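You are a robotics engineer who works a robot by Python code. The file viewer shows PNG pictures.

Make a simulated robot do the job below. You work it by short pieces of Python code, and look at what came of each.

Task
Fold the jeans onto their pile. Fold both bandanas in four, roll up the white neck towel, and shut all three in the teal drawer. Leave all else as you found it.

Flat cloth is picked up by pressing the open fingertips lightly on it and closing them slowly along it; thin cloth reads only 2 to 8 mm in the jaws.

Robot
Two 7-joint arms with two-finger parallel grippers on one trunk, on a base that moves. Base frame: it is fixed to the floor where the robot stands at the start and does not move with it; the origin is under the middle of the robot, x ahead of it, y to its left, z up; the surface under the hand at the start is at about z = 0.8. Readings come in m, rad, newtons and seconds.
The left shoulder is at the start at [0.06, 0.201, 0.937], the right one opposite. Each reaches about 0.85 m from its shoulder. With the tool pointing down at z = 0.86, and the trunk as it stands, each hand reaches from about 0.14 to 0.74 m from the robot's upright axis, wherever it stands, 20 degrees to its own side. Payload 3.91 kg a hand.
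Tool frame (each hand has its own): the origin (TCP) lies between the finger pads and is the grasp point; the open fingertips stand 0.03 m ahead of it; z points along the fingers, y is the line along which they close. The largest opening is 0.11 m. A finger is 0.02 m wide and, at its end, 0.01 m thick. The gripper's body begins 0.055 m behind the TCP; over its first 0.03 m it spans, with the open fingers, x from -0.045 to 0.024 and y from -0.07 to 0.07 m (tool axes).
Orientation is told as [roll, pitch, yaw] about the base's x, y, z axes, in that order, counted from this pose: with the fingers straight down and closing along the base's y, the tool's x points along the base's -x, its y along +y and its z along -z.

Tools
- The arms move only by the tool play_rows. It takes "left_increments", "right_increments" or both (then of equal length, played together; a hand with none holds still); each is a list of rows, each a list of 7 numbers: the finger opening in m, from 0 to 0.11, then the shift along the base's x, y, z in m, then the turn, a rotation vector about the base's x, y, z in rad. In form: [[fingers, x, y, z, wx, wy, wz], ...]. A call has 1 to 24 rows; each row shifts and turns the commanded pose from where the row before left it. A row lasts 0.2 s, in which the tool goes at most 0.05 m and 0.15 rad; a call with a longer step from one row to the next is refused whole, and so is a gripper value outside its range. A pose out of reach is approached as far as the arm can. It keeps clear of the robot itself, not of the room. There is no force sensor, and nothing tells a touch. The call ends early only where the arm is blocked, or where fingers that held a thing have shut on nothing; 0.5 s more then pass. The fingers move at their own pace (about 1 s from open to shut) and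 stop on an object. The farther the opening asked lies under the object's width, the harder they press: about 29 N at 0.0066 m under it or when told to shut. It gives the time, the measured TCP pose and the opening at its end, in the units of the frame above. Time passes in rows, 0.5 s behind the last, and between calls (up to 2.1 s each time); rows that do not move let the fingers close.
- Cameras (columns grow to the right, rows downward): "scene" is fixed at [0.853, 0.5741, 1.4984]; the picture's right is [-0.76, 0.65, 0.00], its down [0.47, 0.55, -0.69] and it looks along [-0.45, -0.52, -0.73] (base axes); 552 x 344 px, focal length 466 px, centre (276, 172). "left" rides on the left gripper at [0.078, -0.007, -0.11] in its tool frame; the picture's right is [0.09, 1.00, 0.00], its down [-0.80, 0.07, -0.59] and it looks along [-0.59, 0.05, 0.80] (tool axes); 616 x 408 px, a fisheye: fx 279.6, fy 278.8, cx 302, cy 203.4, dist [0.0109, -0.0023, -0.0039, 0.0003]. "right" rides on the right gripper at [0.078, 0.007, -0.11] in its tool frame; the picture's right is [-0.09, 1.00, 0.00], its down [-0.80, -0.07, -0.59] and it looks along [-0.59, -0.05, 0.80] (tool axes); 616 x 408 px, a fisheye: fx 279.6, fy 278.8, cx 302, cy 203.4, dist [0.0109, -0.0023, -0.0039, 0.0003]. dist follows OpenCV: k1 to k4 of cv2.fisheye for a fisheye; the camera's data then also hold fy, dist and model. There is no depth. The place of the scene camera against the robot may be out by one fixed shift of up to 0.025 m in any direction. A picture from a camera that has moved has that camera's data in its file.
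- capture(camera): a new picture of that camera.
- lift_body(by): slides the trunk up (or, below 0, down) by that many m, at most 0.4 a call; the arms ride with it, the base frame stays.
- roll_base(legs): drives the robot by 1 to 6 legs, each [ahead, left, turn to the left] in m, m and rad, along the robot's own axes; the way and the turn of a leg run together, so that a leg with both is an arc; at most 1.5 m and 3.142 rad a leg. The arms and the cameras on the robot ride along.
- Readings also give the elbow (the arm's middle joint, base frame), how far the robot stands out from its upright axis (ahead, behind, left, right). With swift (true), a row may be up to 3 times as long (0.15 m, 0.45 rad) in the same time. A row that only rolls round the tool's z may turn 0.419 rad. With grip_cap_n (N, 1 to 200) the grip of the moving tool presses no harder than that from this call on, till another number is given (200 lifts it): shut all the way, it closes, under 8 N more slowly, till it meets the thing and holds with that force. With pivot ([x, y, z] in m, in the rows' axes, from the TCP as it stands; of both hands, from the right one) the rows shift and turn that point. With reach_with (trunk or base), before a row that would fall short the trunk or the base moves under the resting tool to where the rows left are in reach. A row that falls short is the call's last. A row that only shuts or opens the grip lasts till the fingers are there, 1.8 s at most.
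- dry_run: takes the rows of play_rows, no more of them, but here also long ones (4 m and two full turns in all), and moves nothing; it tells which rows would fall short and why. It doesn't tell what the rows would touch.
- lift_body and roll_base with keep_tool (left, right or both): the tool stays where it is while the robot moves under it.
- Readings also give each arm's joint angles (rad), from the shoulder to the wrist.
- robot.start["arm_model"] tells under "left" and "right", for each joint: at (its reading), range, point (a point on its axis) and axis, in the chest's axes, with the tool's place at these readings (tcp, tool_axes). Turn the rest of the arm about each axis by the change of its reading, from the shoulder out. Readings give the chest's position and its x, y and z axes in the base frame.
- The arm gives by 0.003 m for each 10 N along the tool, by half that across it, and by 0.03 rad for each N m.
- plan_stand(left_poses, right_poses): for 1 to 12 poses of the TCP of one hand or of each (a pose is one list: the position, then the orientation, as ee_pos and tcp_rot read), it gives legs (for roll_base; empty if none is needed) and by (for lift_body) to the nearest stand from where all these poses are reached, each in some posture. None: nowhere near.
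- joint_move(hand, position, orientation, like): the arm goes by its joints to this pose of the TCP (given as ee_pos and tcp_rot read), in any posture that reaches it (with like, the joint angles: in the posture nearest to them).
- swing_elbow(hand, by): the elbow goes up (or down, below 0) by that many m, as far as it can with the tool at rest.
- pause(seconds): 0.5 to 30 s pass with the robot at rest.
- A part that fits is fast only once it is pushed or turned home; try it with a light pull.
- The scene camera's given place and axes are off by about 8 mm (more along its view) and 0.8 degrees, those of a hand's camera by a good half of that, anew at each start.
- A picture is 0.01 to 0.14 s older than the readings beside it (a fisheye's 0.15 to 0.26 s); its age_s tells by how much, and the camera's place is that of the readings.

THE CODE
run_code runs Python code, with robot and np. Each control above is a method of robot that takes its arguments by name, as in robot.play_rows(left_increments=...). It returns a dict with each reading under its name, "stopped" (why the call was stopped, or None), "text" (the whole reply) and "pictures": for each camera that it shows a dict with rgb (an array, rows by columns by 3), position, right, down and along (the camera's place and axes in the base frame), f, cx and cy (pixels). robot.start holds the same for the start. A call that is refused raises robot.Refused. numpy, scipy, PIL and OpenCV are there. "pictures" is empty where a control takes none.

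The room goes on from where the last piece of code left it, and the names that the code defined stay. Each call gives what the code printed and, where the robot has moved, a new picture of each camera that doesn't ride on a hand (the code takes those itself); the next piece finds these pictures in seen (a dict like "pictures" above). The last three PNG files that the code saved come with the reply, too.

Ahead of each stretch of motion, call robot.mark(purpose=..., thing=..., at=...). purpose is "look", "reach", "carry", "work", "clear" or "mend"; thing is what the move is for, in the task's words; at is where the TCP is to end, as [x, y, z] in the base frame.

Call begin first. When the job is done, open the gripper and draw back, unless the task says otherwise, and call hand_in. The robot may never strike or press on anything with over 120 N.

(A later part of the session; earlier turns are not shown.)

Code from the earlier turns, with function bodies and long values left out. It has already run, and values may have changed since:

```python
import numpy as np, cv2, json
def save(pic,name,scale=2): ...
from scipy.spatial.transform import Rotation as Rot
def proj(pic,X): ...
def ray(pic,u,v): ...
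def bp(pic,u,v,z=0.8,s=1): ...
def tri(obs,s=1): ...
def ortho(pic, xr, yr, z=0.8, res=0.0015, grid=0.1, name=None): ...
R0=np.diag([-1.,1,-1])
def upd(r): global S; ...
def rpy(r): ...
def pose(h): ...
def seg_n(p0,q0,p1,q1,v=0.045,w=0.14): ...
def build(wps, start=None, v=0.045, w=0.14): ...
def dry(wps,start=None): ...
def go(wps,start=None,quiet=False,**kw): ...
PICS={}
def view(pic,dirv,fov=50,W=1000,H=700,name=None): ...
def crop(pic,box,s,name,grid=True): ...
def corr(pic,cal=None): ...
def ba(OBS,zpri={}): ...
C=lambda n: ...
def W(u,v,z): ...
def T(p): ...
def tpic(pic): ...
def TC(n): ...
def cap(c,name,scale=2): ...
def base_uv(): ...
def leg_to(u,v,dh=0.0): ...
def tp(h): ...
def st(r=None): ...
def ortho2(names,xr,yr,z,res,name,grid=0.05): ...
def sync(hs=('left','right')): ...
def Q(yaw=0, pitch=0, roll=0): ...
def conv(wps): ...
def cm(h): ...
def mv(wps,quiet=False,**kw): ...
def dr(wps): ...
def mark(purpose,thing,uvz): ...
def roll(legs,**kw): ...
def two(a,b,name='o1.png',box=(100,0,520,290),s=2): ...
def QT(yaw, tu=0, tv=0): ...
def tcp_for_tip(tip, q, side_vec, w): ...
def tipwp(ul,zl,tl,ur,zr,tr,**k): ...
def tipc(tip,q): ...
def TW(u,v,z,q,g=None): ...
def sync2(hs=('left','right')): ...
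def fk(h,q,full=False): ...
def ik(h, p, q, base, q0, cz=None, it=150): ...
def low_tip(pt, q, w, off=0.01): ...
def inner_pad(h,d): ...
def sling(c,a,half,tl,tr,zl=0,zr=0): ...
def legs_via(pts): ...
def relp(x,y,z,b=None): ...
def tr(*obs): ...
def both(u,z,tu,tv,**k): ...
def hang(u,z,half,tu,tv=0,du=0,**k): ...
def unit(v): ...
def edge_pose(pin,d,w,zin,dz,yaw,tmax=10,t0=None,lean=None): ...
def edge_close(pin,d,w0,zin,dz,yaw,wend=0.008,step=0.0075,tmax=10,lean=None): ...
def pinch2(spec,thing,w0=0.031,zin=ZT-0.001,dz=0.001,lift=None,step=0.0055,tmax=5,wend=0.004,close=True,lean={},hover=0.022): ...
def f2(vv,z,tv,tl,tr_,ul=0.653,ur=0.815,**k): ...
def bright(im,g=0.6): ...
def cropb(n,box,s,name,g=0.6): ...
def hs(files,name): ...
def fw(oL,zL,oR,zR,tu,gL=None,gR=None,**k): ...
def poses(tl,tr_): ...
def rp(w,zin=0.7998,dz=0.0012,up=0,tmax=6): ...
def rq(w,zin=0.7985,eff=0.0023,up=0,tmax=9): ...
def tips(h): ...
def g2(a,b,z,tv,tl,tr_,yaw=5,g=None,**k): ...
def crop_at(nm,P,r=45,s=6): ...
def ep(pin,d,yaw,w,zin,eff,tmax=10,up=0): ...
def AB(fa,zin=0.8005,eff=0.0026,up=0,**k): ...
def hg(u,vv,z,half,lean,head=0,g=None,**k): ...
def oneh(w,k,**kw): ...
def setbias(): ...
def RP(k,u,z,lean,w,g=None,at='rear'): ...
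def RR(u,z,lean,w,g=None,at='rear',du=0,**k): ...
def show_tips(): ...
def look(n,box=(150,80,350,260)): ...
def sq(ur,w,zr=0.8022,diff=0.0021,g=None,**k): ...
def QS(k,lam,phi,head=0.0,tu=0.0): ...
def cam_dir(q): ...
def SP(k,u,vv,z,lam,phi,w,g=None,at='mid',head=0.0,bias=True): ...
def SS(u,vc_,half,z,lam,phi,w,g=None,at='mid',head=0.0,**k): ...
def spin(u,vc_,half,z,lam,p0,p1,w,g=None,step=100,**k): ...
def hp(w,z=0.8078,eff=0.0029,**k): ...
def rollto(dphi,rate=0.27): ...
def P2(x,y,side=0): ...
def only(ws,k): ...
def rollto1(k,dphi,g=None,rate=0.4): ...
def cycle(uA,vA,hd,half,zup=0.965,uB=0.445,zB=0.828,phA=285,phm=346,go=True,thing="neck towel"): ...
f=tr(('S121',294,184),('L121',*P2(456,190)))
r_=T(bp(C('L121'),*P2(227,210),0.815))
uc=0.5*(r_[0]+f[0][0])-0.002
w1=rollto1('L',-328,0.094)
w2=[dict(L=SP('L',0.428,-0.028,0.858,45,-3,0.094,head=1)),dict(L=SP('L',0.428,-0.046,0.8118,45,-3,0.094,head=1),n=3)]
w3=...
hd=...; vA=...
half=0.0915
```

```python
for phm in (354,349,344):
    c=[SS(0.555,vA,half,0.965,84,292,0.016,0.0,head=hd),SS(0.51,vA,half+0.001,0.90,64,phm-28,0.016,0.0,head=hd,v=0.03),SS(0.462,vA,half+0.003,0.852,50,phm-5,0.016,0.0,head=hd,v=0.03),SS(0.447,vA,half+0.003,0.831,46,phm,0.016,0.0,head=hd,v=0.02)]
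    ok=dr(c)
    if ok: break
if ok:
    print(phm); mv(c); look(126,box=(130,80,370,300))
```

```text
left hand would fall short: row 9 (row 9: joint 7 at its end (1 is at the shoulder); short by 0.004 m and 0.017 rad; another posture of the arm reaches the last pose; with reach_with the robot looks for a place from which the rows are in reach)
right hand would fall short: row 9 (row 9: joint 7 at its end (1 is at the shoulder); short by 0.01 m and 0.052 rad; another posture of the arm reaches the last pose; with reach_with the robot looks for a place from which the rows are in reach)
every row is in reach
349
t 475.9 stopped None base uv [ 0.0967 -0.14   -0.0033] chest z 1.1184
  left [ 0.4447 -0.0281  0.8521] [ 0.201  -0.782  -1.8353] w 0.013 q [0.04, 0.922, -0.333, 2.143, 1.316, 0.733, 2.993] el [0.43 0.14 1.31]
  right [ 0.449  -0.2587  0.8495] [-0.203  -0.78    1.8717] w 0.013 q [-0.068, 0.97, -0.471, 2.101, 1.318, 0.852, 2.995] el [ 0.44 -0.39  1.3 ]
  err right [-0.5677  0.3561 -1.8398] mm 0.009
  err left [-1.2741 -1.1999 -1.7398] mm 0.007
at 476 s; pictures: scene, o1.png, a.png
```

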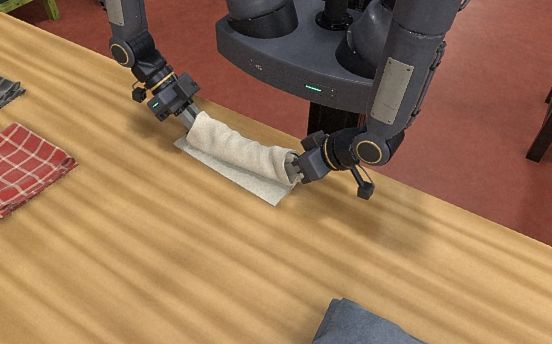

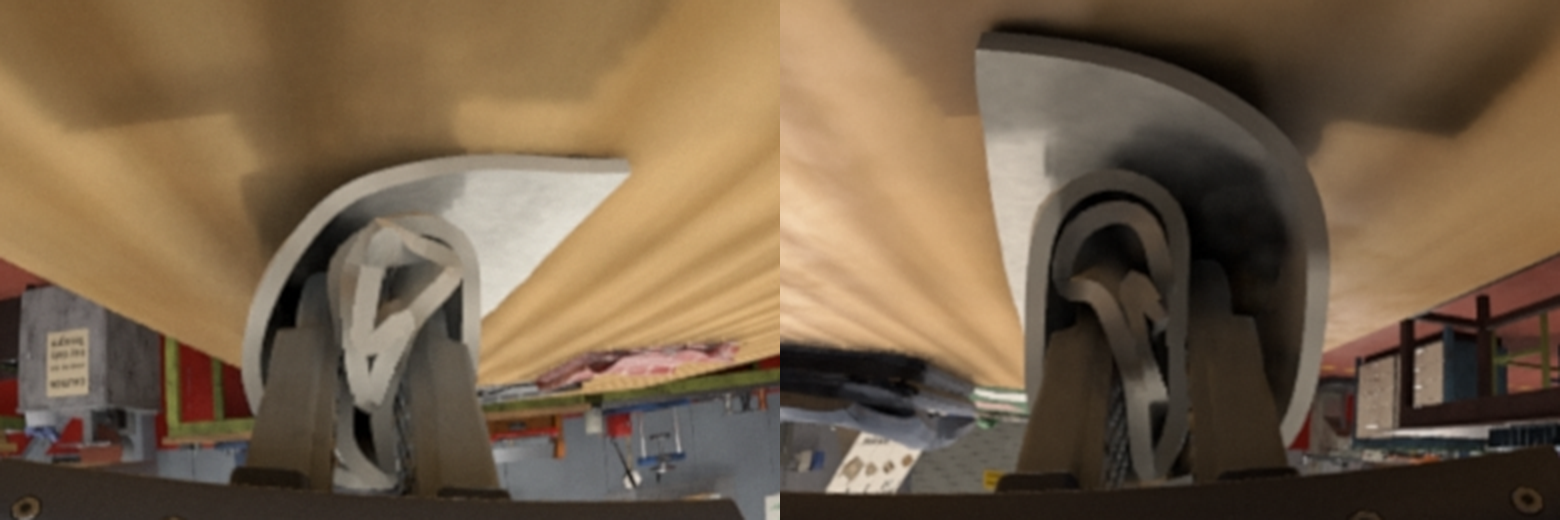

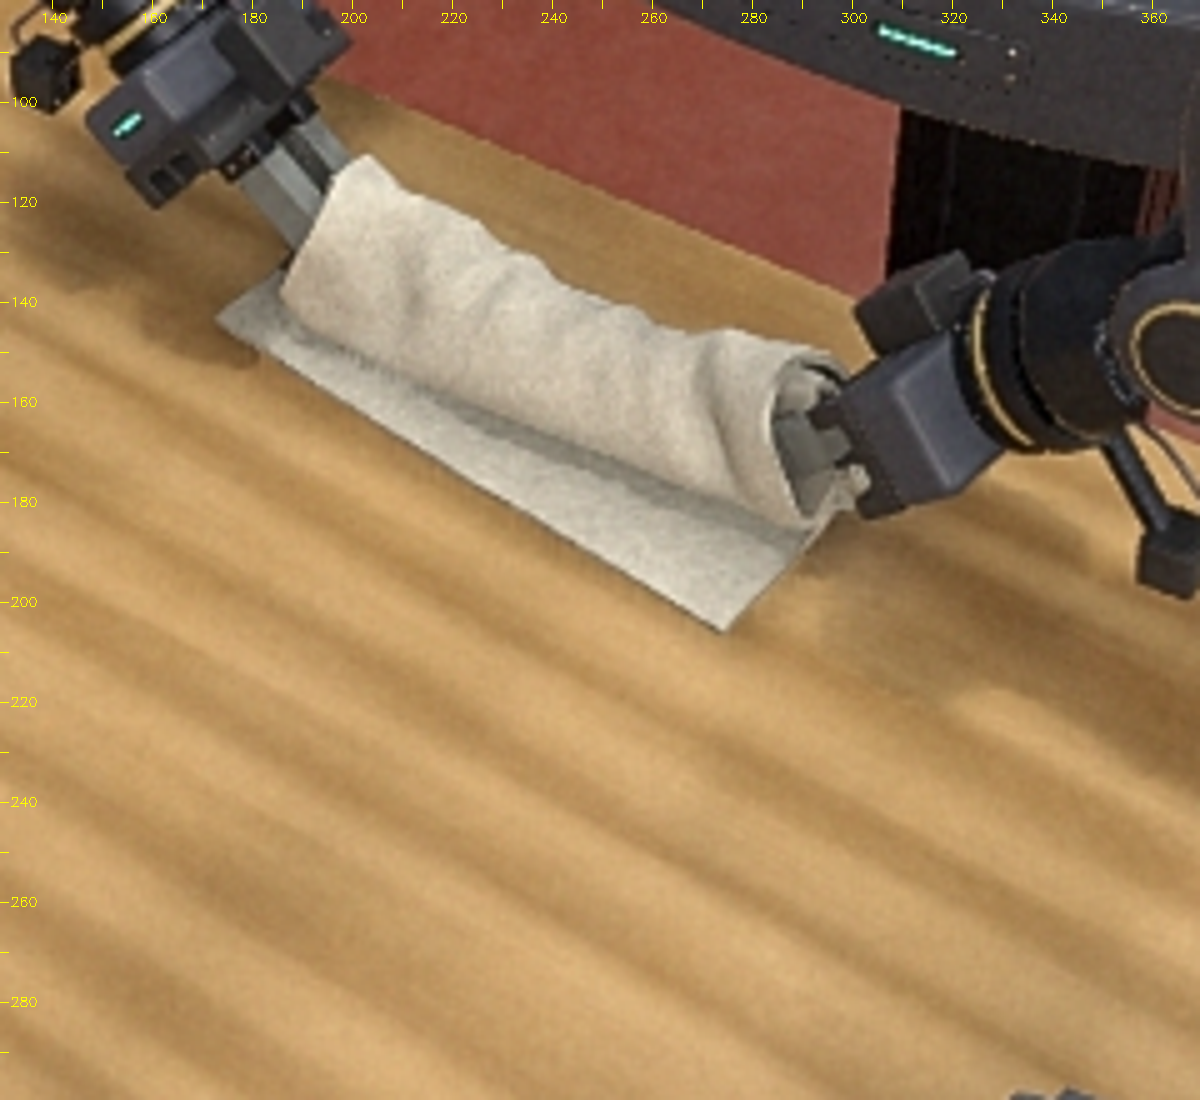

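```python
def E(dh,z,ph,g,**k): return SS(0.448,vA,half+0.003+dh,z,46,ph,0.02,g,head=hd,**k)
dL=only([E(0,0.829,347,0.024,n=3),E(0.03,0.846,343,0.024,v=0.015),E(0.065,0.87,338,0.024,v=0.02)],'L')
dR=only([E(0,0.828,347,0.025,n=3),E(0.03,0.845,343,0.025,v=0.015),E(0.065,0.87,338,0.025,v=0.02)],'R')
if dr(dL+dR):
    mark("clear","neck towel",(0.448,vA+0.18,0.89)); mv(dL,quiet=True); mv(dR); look(127,box=(130,80,370,300))
```

```text
every row is in reach
t 480.3 stopped None base uv [ 0.0967 -0.14   -0.0033] chest z 1.1184
  left [0.4443 0.0371 0.8913] [ 0.37   -0.728  -2.0853] w 0.0239 q [0.086, 0.757, -0.469, 2.122, 1.035, 0.876, 2.962] el [0.39 0.16 1.34]
  right [ 0.4513 -0.325   0.8893] [-0.37   -0.733   2.1127] w 0.0252 q [-0.007, 0.819, -0.597, 2.066, 1.061, 0.988, 2.936] el [ 0.41 -0.42  1.34]
  err right [-0.328  -0.9867 -1.0398] mm 0.004
at 481 s; pictures: scene, o1.png, a.png
```

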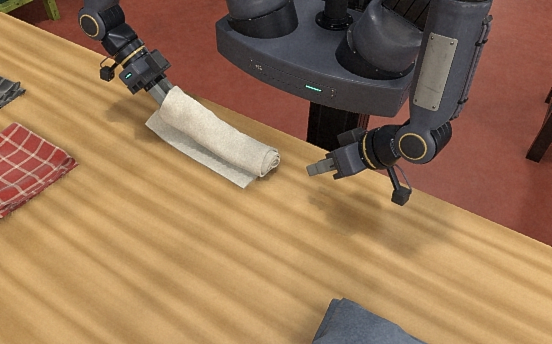

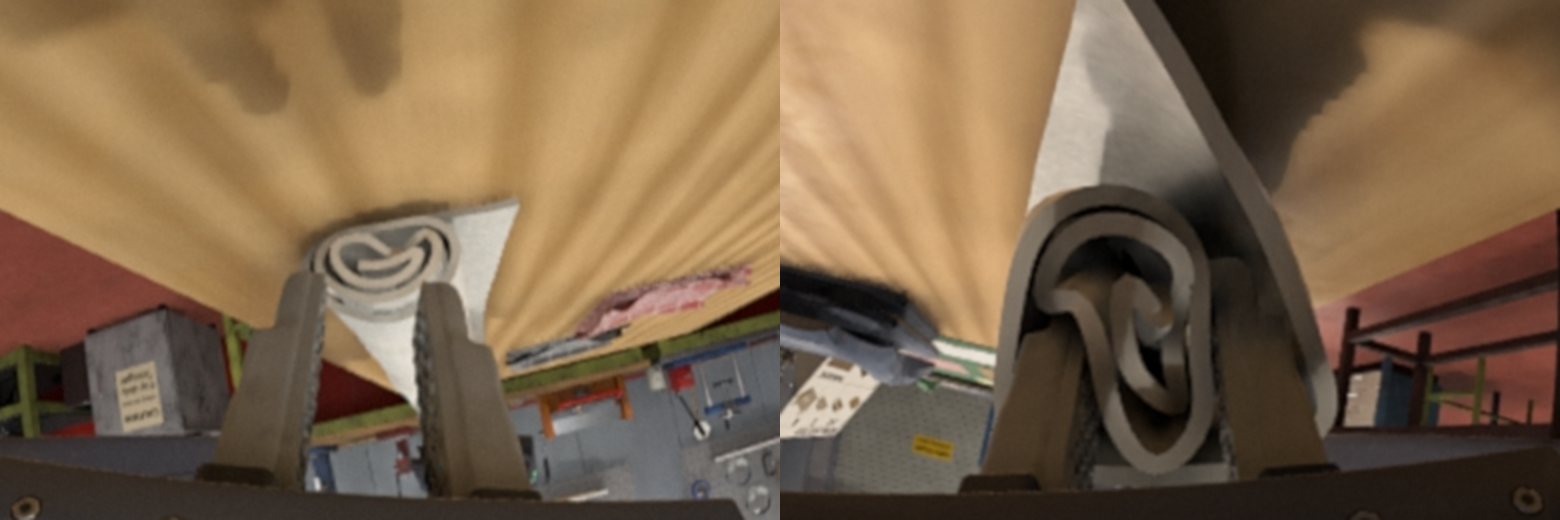

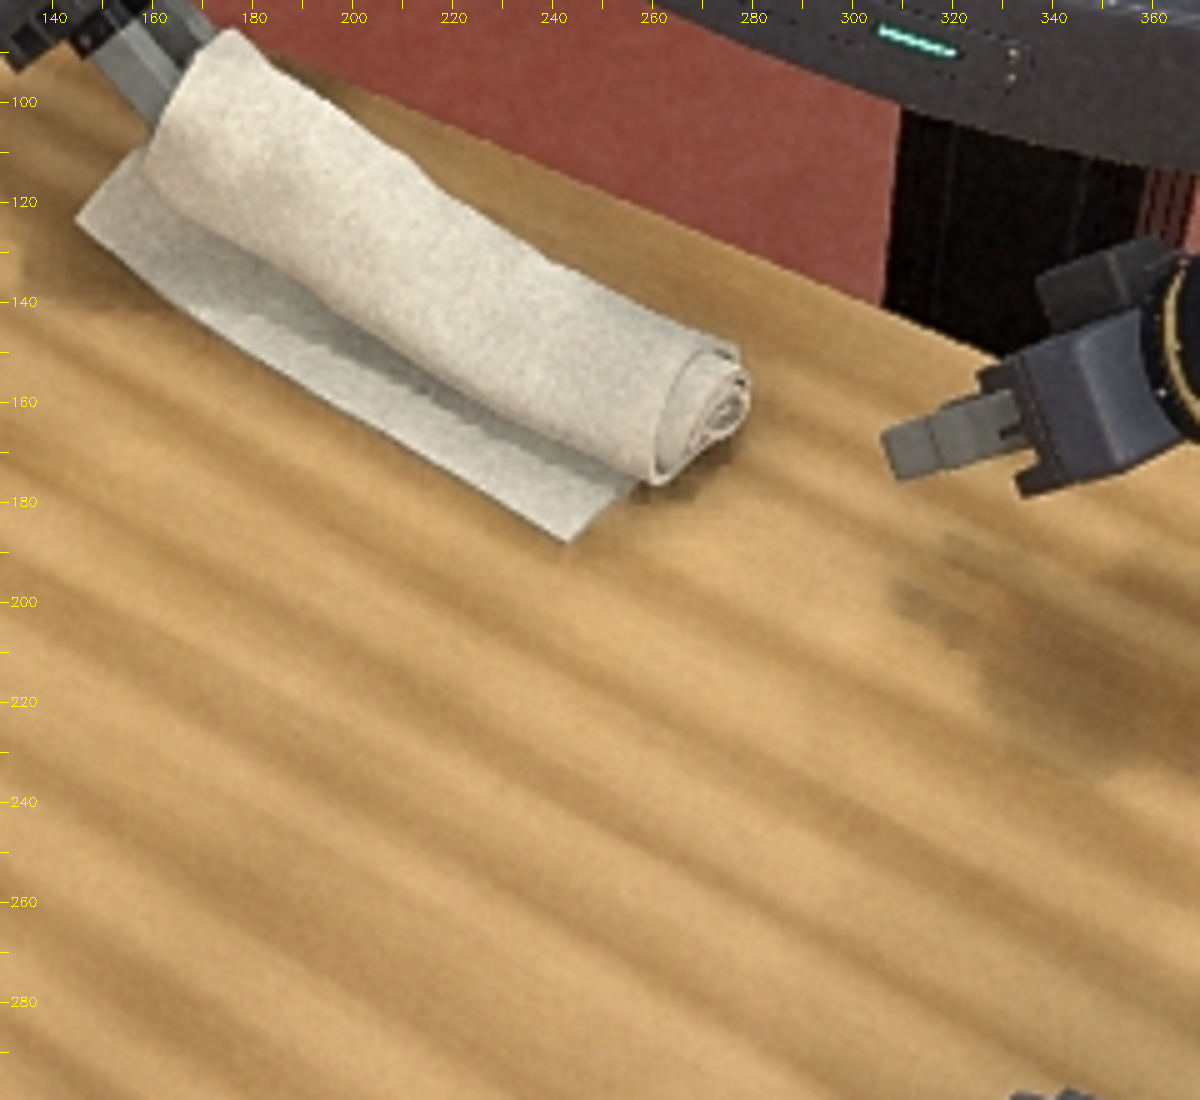

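```python
print([T(bp(C('S127'),x,y,0.822)).round(3) for x,y in ((260,176),(235,163),(215,152))],[T(bp(C('S127'),x,y,0.826)).round(3) for x,y in ((277,150),(255,139),(238,131))],[T(bp(C('S127'),x,y,0.803)).round(3) for x,y in ((243,188),(210,168),(180,150))])
HD=1.0; VG={'L':-0.195,'R':-0.3}
w1=rollto1('L',-300,0.098)
w2=[dict(L=RP('L',0.392,0.875,6,0.098),R=SP('R',0.449,-0.285,0.836,46,340,0.02,0.023,head=1)),dict(L=RP('L',0.392,0.8025,5,0.098),v=0.025)]
w3=[dict(L=RP('L',0.428,0.804,12,0.03,0.0))]
w4=[dict(R=SP('R',0.449,-0.37,0.88,46,336,0.02,0.023,head=1))]
w5=[dict(L=RP('L',0.455,0.826,-20,0.03,0.0,at='mid')),dict(L=RP('L',0.455,0.834,-55,0.03,0.0,at='mid')),dict(L=RP('L',0.50,0.85,-50,0.05,0.05,at='mid'))]
dr(w1+w2+w3+w4+w5)
```

```text
[array([ 0.476, -0.081,  0.822]), array([ 0.473, -0.144,  0.822]), array([ 0.469, -0.197,  0.822])] [array([ 0.398, -0.089,  0.826]), array([ 0.395, -0.146,  0.826]), array([ 0.393, -0.191,  0.826])] [array([ 0.507, -0.102,  0.803]), array([ 0.498, -0.19 ,  0.803]), array([ 0.489, -0.276,  0.803])]
every row is in reach
at 481 s; pictures: scene
```

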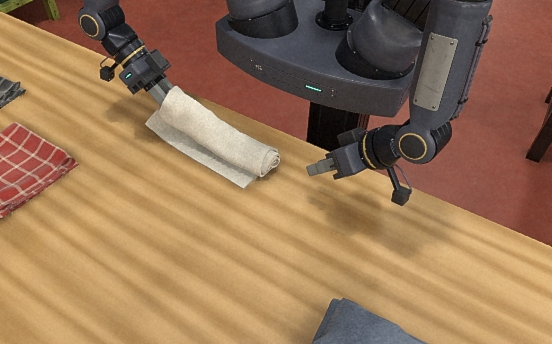

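```python
mark("reach","neck towel",(0.44,-0.195,0.835))
mv(w1,quiet=True); mv(w2[:1]); cap('left','L128',2); cap('scene','S128',0); crop(PICS['S128'],(130,60,370,260),4,'a.png')
```

```text
t 486.9 stopped None base uv [ 0.0967 -0.14   -0.0033] chest z 1.1184
  left [ 0.4373 -0.197   0.9105] [ 0.103   0.     -1.5523] w 0.0979 q [-0.887, 0.913, -0.162, 1.96, -0.431, 0.485, -0.387] el [ 0.33 -0.06  1.38]
  right [ 0.4497 -0.3087  0.8547] [-0.351  -0.744   2.0807] w 0.0227 q [0.03, 0.927, -0.529, 2.056, 1.164, 0.927, 2.871] el [ 0.43 -0.42  1.31]
  err right [-0.1599 -1.1639 -1.6398] mm 0.008
  err left [-1.3058 -1.8106 -1.4576] mm 0.002
at 487 s; pictures: scene, L128.png, a.png
```

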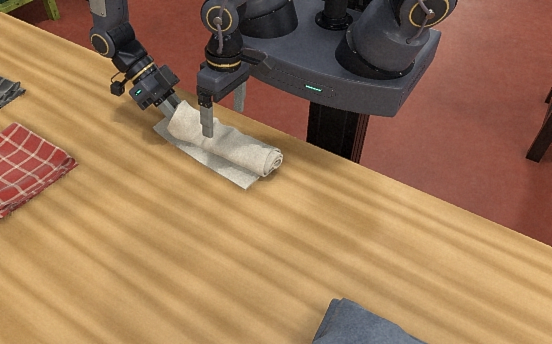

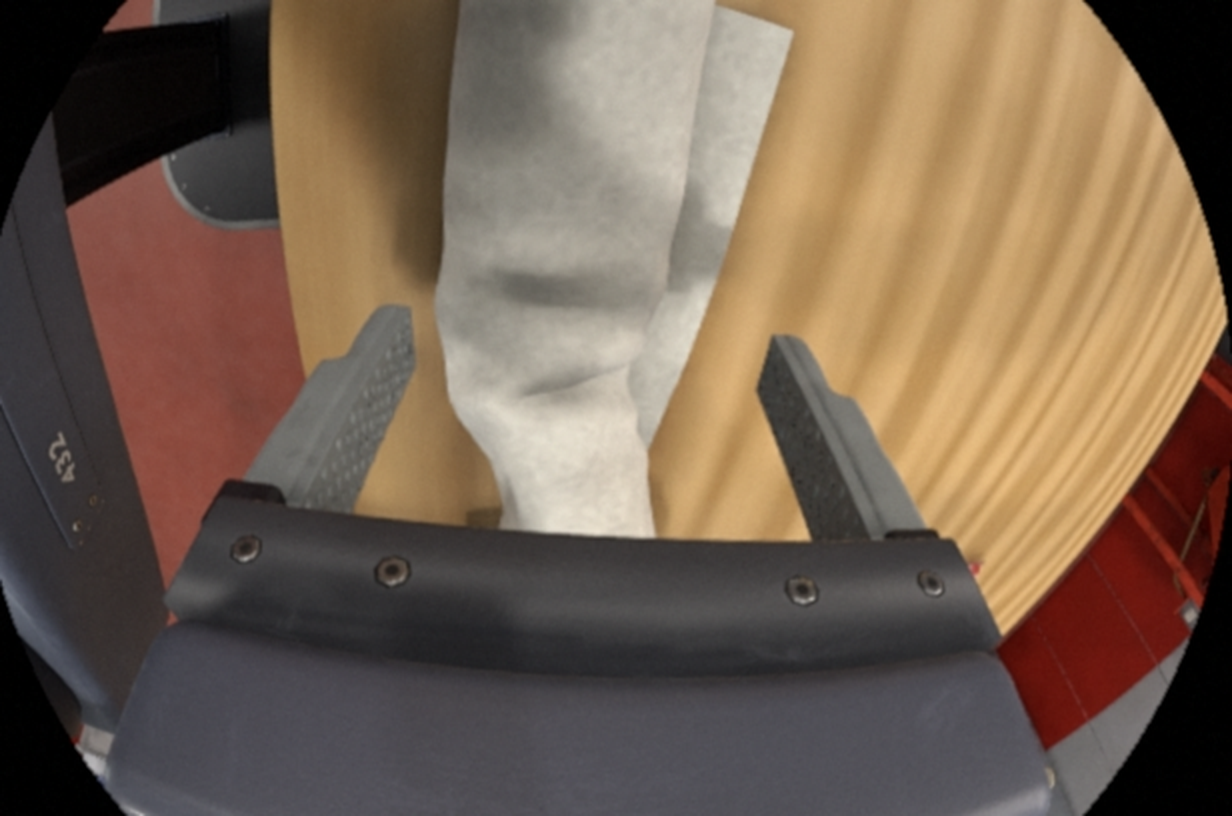

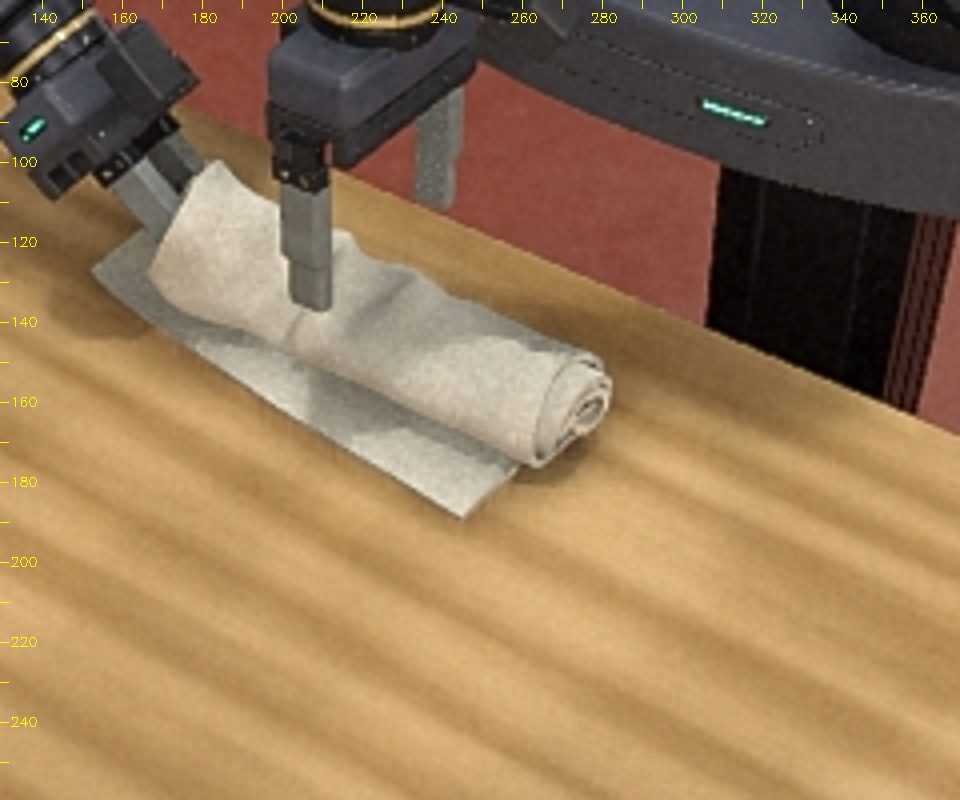

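```python
print([T(bp(C('L128'),x/2,y/2,0.825)).round(3) for x,y in ((446,150),(688,170),(438,290),(662,290))],[T(bp(C('L128'),x/2,y/2,0.803)).round(3) for x,y in ((793,32),(742,205),(700,330))])
```

```text
[array([ 0.393, -0.153,  0.825]), array([ 0.475, -0.155,  0.825]), array([ 0.39 , -0.205,  0.825]), array([ 0.473, -0.202,  0.825])] [array([ 0.513, -0.097,  0.803]), array([ 0.507, -0.171,  0.803]), array([ 0.5  , -0.23 ,  0.803])]
at 487 s; pictures: none, as the robot has not moved
```

```python
w2=[dict(L=RP('L',0.381,0.86,6,0.103),n=1),dict(L=RP('L',0.381,0.8025,5,0.103),v=0.025)]
w3=[dict(L=RP('L',0.432,0.8045,14,0.028,0.021),n=6,ramp=True),dict(L=RP('L',0.432,0.8045,14,0.028,0.021),n=2)]
w4=[dict(R=SP('R',0.449,-0.32,0.853,46,338,0.02,0.023,head=1),v=0.015),dict(R=SP('R',0.449,-0.36,0.88,46,334,0.02,0.023,head=1),v=0.02)]
if dr(w2+w3+w4):
    mv(w2,quiet=True); mark("work","neck towel",(0.44,-0.195,0.837)); mv(w3,quiet=True); show_tips()
    mark("clear","neck towel",(0.449,-0.38,0.90)); mv(w4); look(129,box=(130,60,370,260))
```

```text
every row is in reach
left w 0.0225 rear [ 0.4349 -0.1968  0.8072] front [ 0.4567 -0.1966  0.8125]
right w 0.0227 rear [ 0.4388 -0.2899  0.8311] front [ 0.46   -0.2841  0.8368]
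t 491.9 stopped None base uv [ 0.0967 -0.14   -0.0033] chest z 1.1184
  left [ 0.4391 -0.1976  0.839 ] [ 0.237   0.002  -1.5633] w 0.0233 q [-1.08, 1.171, -0.367, 1.99, -0.464, 0.15, -0.229] el [ 0.31 -0.15  1.34]
  right [ 0.45   -0.3836  0.8982] [-0.431  -0.705   2.2027] w 0.0223 q [0.089, 0.785, -0.663, 1.981, 0.927, 1.101, 2.88] el [ 0.4  -0.44  1.34]
  err right [ 0.1575 -0.988  -2.1398] mm 0.004
at 492 s; pictures: scene, o1.png, a.png
```

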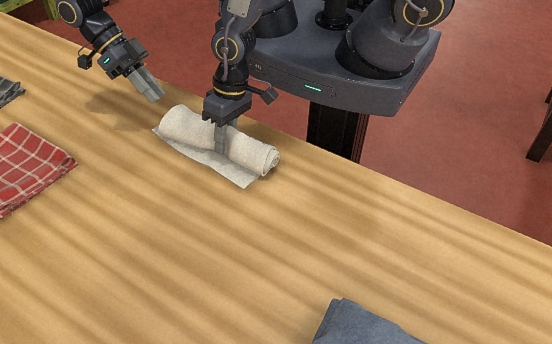

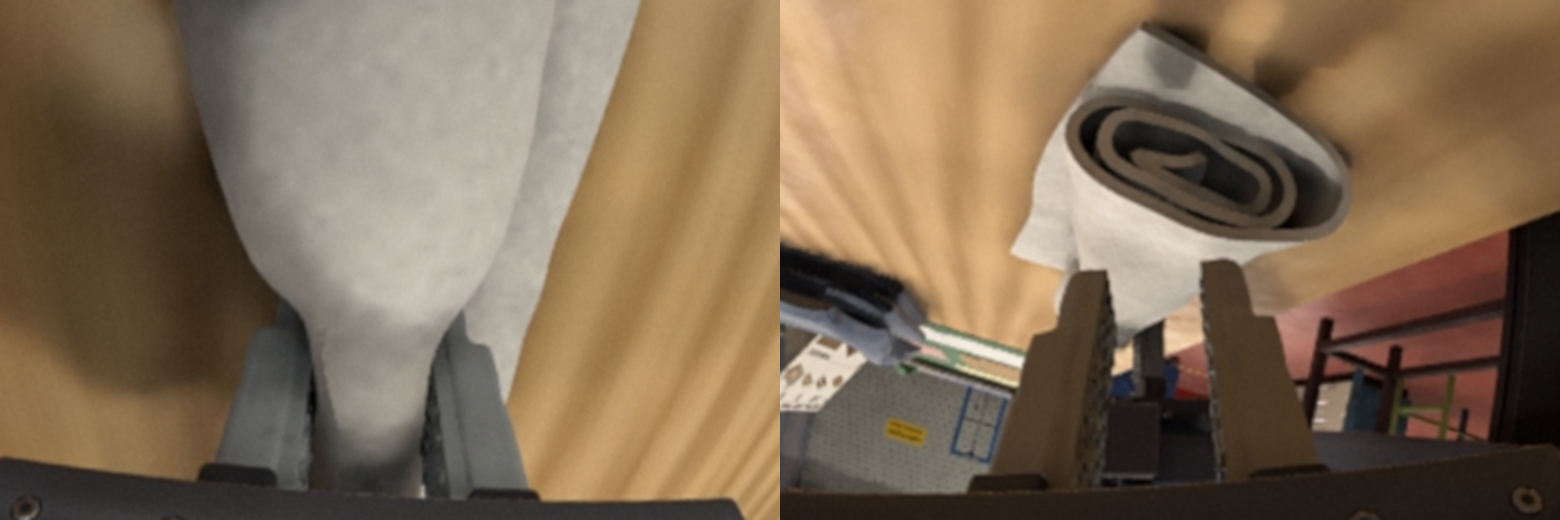

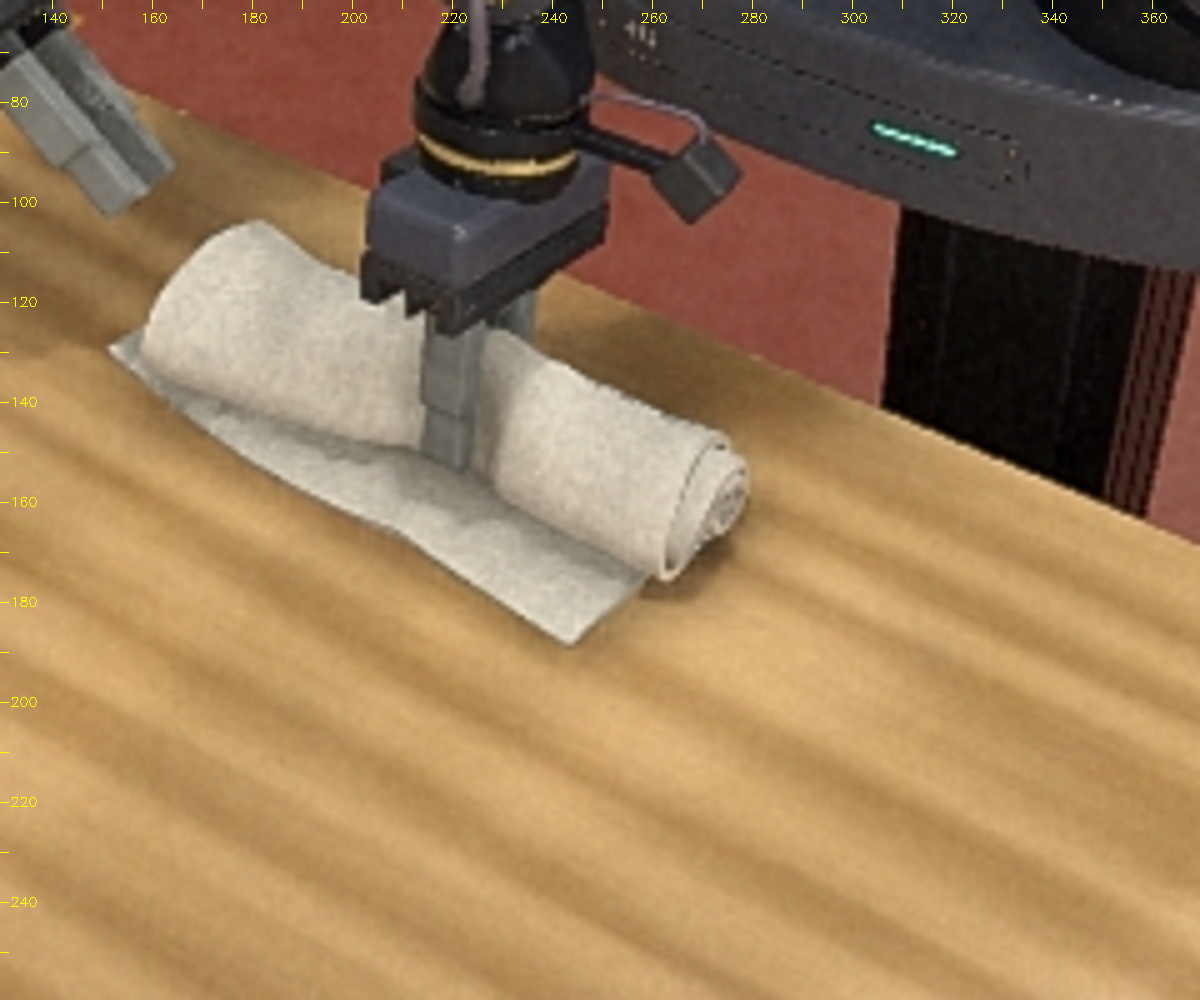

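```python
rr=rollto1('R',-290,0.05)
pR_,qR_=cm('right'); zR_=(qR_.as_matrix()@R0)[:,2]
def Rr(a): return (pR_+[0,-0.0001*a,0.00015*a],Rot.from_rotvec(-zR_*np.radians(a))*qR_,0.05)
wa=[dict(L=RP('L',0.451,0.816,-20,0.023,0.021,at='mid'),R=Rr(38)),dict(L=RP('L',0.463,0.827,-55,0.023,0.021,at='mid'),R=Rr(76))]
wb=[dict(L=RP('L',0.458,0.834,-55,0.04,0.042,at='mid'),R=Rr(98),n=3),dict(L=RP('L',0.515,0.84,-50,0.04,0.042,at='mid'),R=Rr(128),n=4),dict(L=RP('L',0.53,0.91,-15,0.04,0.042,at='mid'),R=Rr(166))]
if dr(wa+wb):
    mark("work","neck towel",(0.487,-0.195,0.845)); mv(wa); cap('scene','S130',0); crop(PICS['S130'],(110,60,350,260),4,'b.png')
    mark("clear","neck towel",(0.537,-0.195,0.94)); mv(wb); cap('left','L131',2); cap('scene','S131',0); crop(PICS['S131'],(110,60,350,260),4,'a.png')
```

```text
every row is in reach
t 494.4 stopped None base uv [ 0.0967 -0.14   -0.0033] chest z 1.1184
  left [ 0.4875 -0.1973  0.8453] [-0.962  -0.005  -1.5593] w 0.0229 q [-0.239, 1.541, 0.25, 0.958, -0.113, 1.648, -0.941] el [ 0.49 -0.01  1.15]
  right [ 0.4501 -0.3906  0.9097] [-0.794   0.15   -2.9733] w 0.0504 q [0.276, 0.672, -0.422, 1.976, 0.733, 1.009, 1.705] el [ 0.36 -0.49  1.35]
  err right [ 0.1993 -0.3771 -2.0398] mm 0.005
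  err left [-1.0714 -1.6984 -0.9073] mm 0.008
t 497.2 stopped None base uv [ 0.0967 -0.14   -0.0033] chest z 1.1184
  left [ 0.5382 -0.1974  0.9398] [-0.262  -0.     -1.5603] w 0.0418 q [-0.417, 1.058, 0.168, 1.382, -0.328, 1.141, -0.778] el [0.43 0.   1.31]
  right [ 0.4489 -0.3996  0.923 ] [ 0.215   0.777  -1.2523] w 0.0504 q [0.541, 0.588, -0.098, 1.972, 0.508, 0.939, 0.332] el [ 0.32 -0.53  1.35]
  err right [-0.9758 -0.381  -2.2398] mm 0.005
  err left [-0.5719 -1.5053 -1.1778] mm 0.007
at 497 s; pictures: scene, b.png, L131.png, a.png
```

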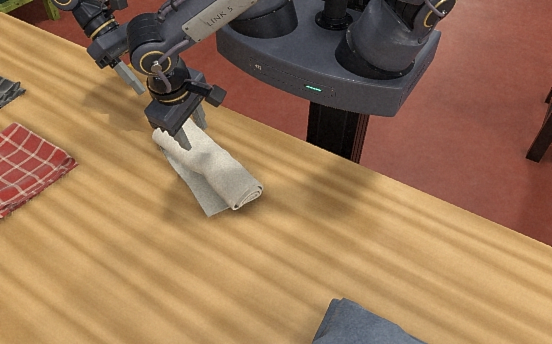

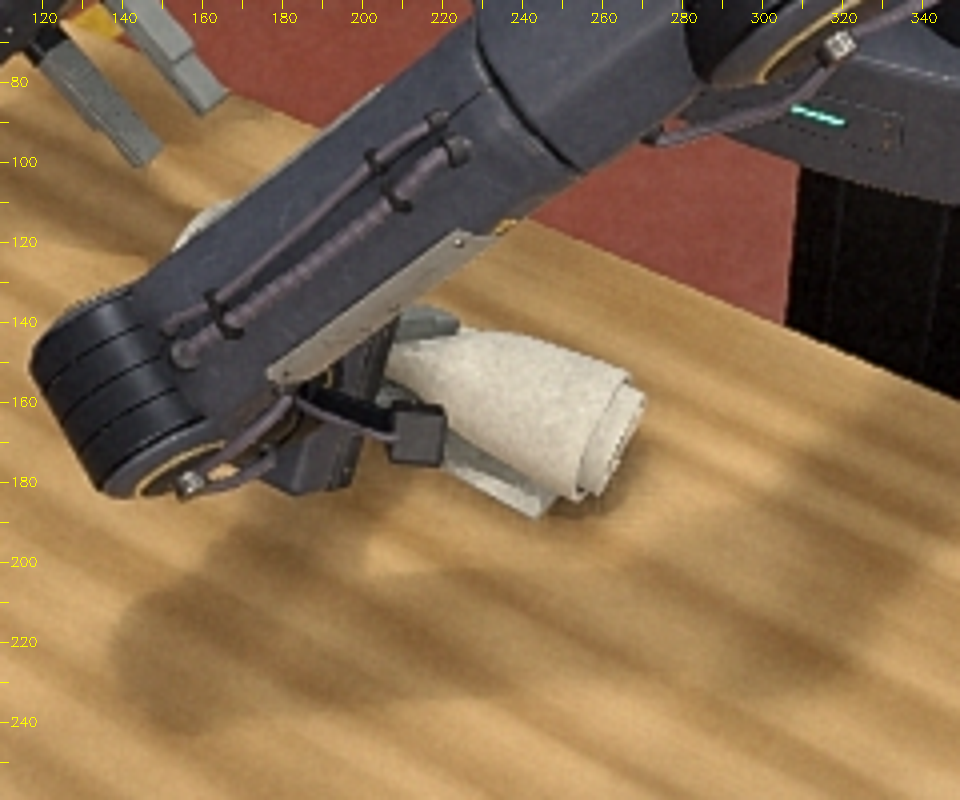

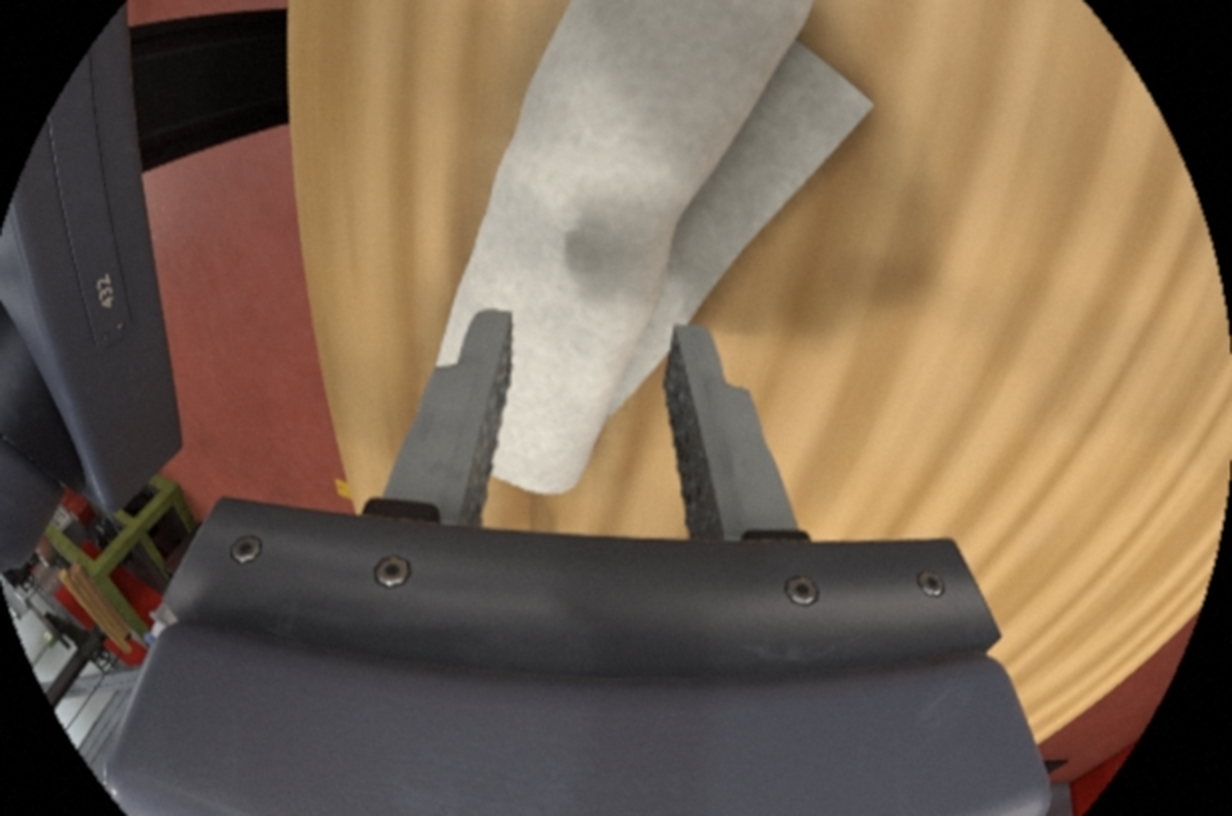

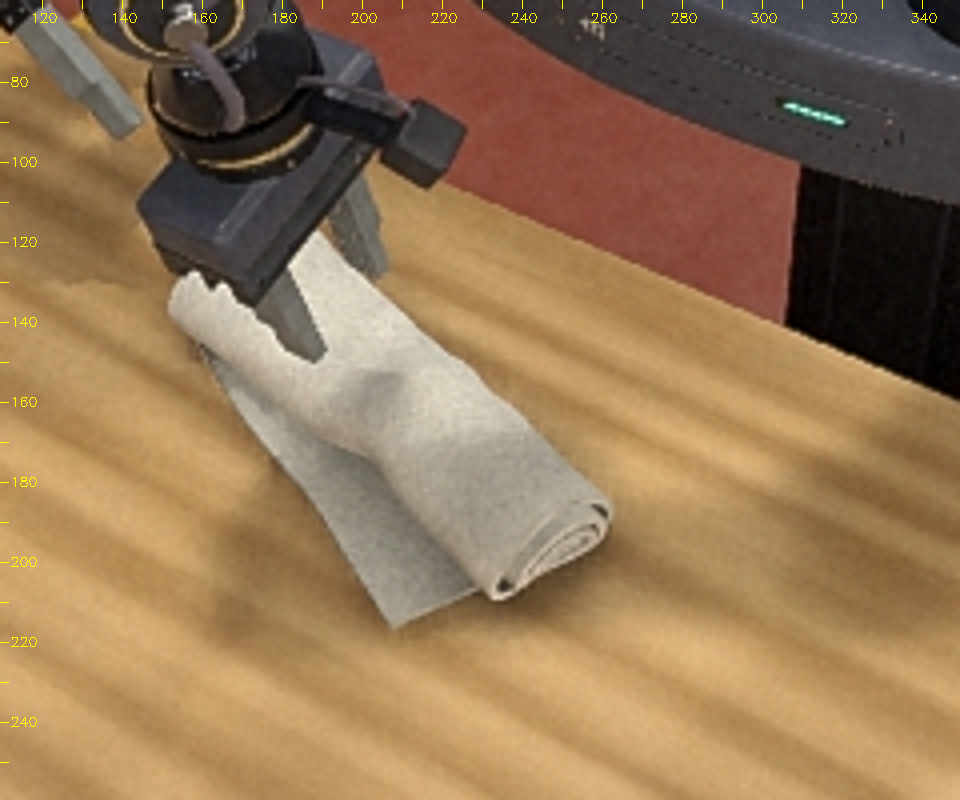

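```python
cap('right','R131',2)
print([T(bp(C('L131'),x/2,y/2,0.822)).round(3) for x,y in ((545,50),(770,70),(490,210),(675,225),(445,350),(615,400))],[T(bp(C('L131'),x/2,y/2,0.803)).round(3) for x,y in ((874,104),(745,245),(615,405))])
print([T(bp(C('S131'),x,y,0.822)).round(3) for x,y in ((233,208),(262,188),(203,174),(222,155),(152,135))])
```

```text
[array([ 0.479, -0.12 ,  0.822]), array([ 0.565, -0.116,  0.822]), array([ 0.459, -0.191,  0.822]), array([ 0.54 , -0.184,  0.822]), array([ 0.434, -0.27 ,  0.822]), array([ 0.526, -0.277,  0.822])] [array([ 0.609, -0.118,  0.803]), array([ 0.57 , -0.192,  0.803]), array([ 0.523, -0.294,  0.803])]
[array([ 0.572, -0.081,  0.822]), array([ 0.501, -0.061,  0.822]), array([ 0.532, -0.18 ,  0.822]), array([ 0.468, -0.18 ,  0.822]), array([ 0.499, -0.342,  0.822])]
at 497 s; pictures: R131.png
```

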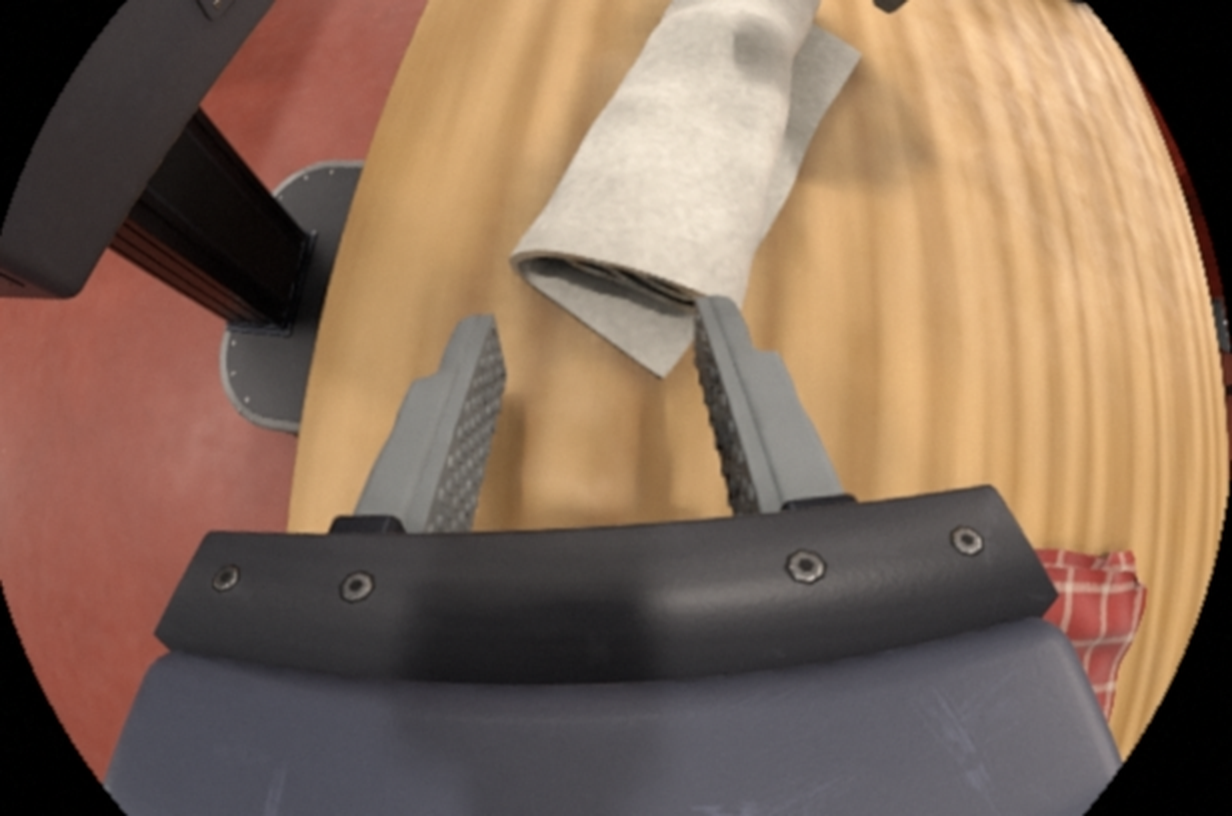

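```python
f_=np.array([0.961,-0.276]); s0=np.array([0.474,-0.192])
def SK(d,z,lean=8,**k): p=s0+d*f_; return dict(L=TW(p[0],p[1],z+0.0015,QT(-16,lean*f_[0],lean*f_[1]),0.105),**k)
w1=[dict(SK(0,0.865),R=Rr(240)),dict(SK(0,0.828,n=3),R=Rr(262))]
w2=[dict(SK(0.06,0.828,n=5),R=Rr(298))]
if dr(w1+w2+[SK(0.115,0.828)]):
    mark("reach","neck towel",(0.47,-0.19,0.858)); mv(w1,quiet=True); mark("work","neck towel",(0.58,-0.223,0.858)); mv(w2)
    cap('left','L132',2); cap('scene','S132',0); crop(PICS['S132'],(90,80,330,280),4,'a.png')
```

```text
every row is in reach
t 502.1 stopped None base uv [ 0.0967 -0.14   -0.0033] chest z 1.1184
  left [ 0.5269 -0.208   0.8569] [ 0.002  -0.134  -0.2853] w 0.1054 q [-0.815, 1.141, -0.311, 1.691, -0.11, 0.422, 0.468] el [ 0.37 -0.1   1.33]
  right [ 0.4483 -0.4127  0.9422] [ 0.548  -0.623   0.7827] w 0.0504 q [0.981, 0.576, 0.44, 1.951, 0.166, 0.932, -1.653] el [ 0.26 -0.58  1.33]
  err right [-1.5498 -0.3004 -2.8398] mm 0.004
  err left [-0.7001 -0.5972 -2.3081] mm 0.008
at 503 s; pictures: scene, L132.png, a.png
```

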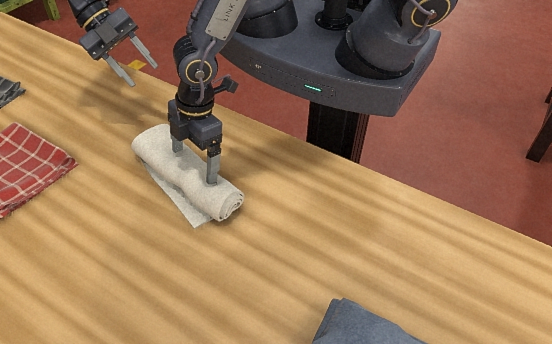

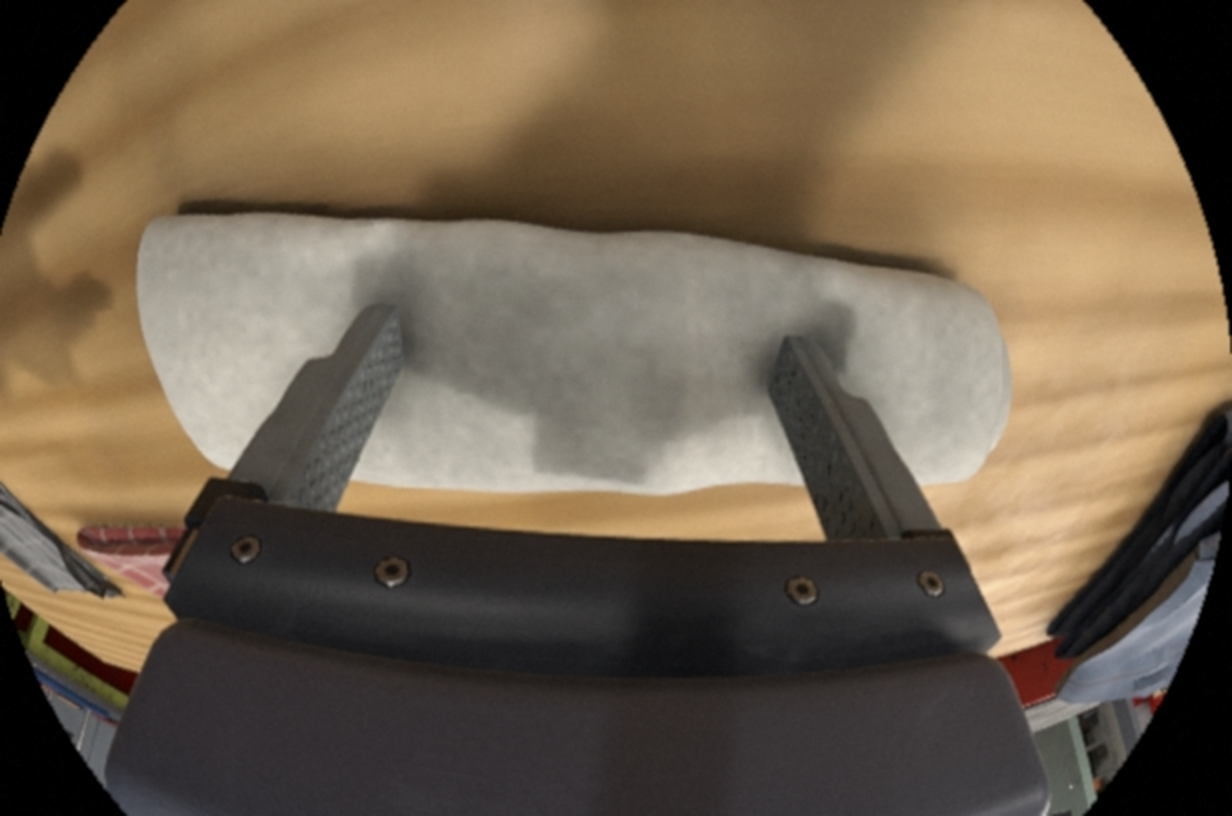

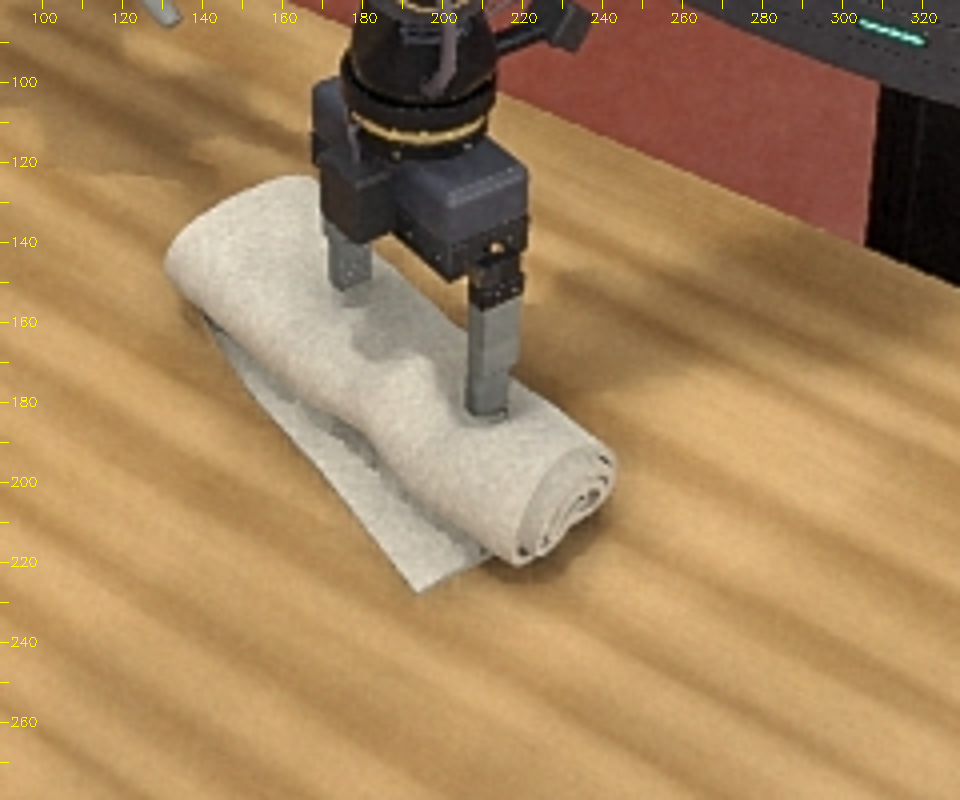

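```python
w2=[SK(0.066,0.8215,n=1),SK(0.125,0.8215,n=5)]
if dr(w2):
    mv(w2); cap('left','L133',2); cap('scene','S133',0); crop(PICS['S133'],(70,90,310,290),4,'a.png')
```

```text
every row is in reach
t 504.8 stopped None base uv [ 0.0967 -0.14   -0.0033] chest z 1.1184
  left [ 0.5889 -0.2262  0.8522] [ 0.004  -0.136  -0.2843] w 0.1054 q [-0.724, 1.237, -0.286, 1.422, -0.115, 0.569, 0.412] el [ 0.4  -0.1   1.29]
  right [ 0.4482 -0.4126  0.9423] [ 0.548  -0.621   0.7807] w 0.0504 q [0.979, 0.576, 0.44, 1.951, 0.166, 0.932, -1.651] el [ 0.26 -0.58  1.33]
  err left [-1.226  -0.8683 -0.5081] mm 0.007
at 505 s; pictures: scene, L133.png, a.png
```

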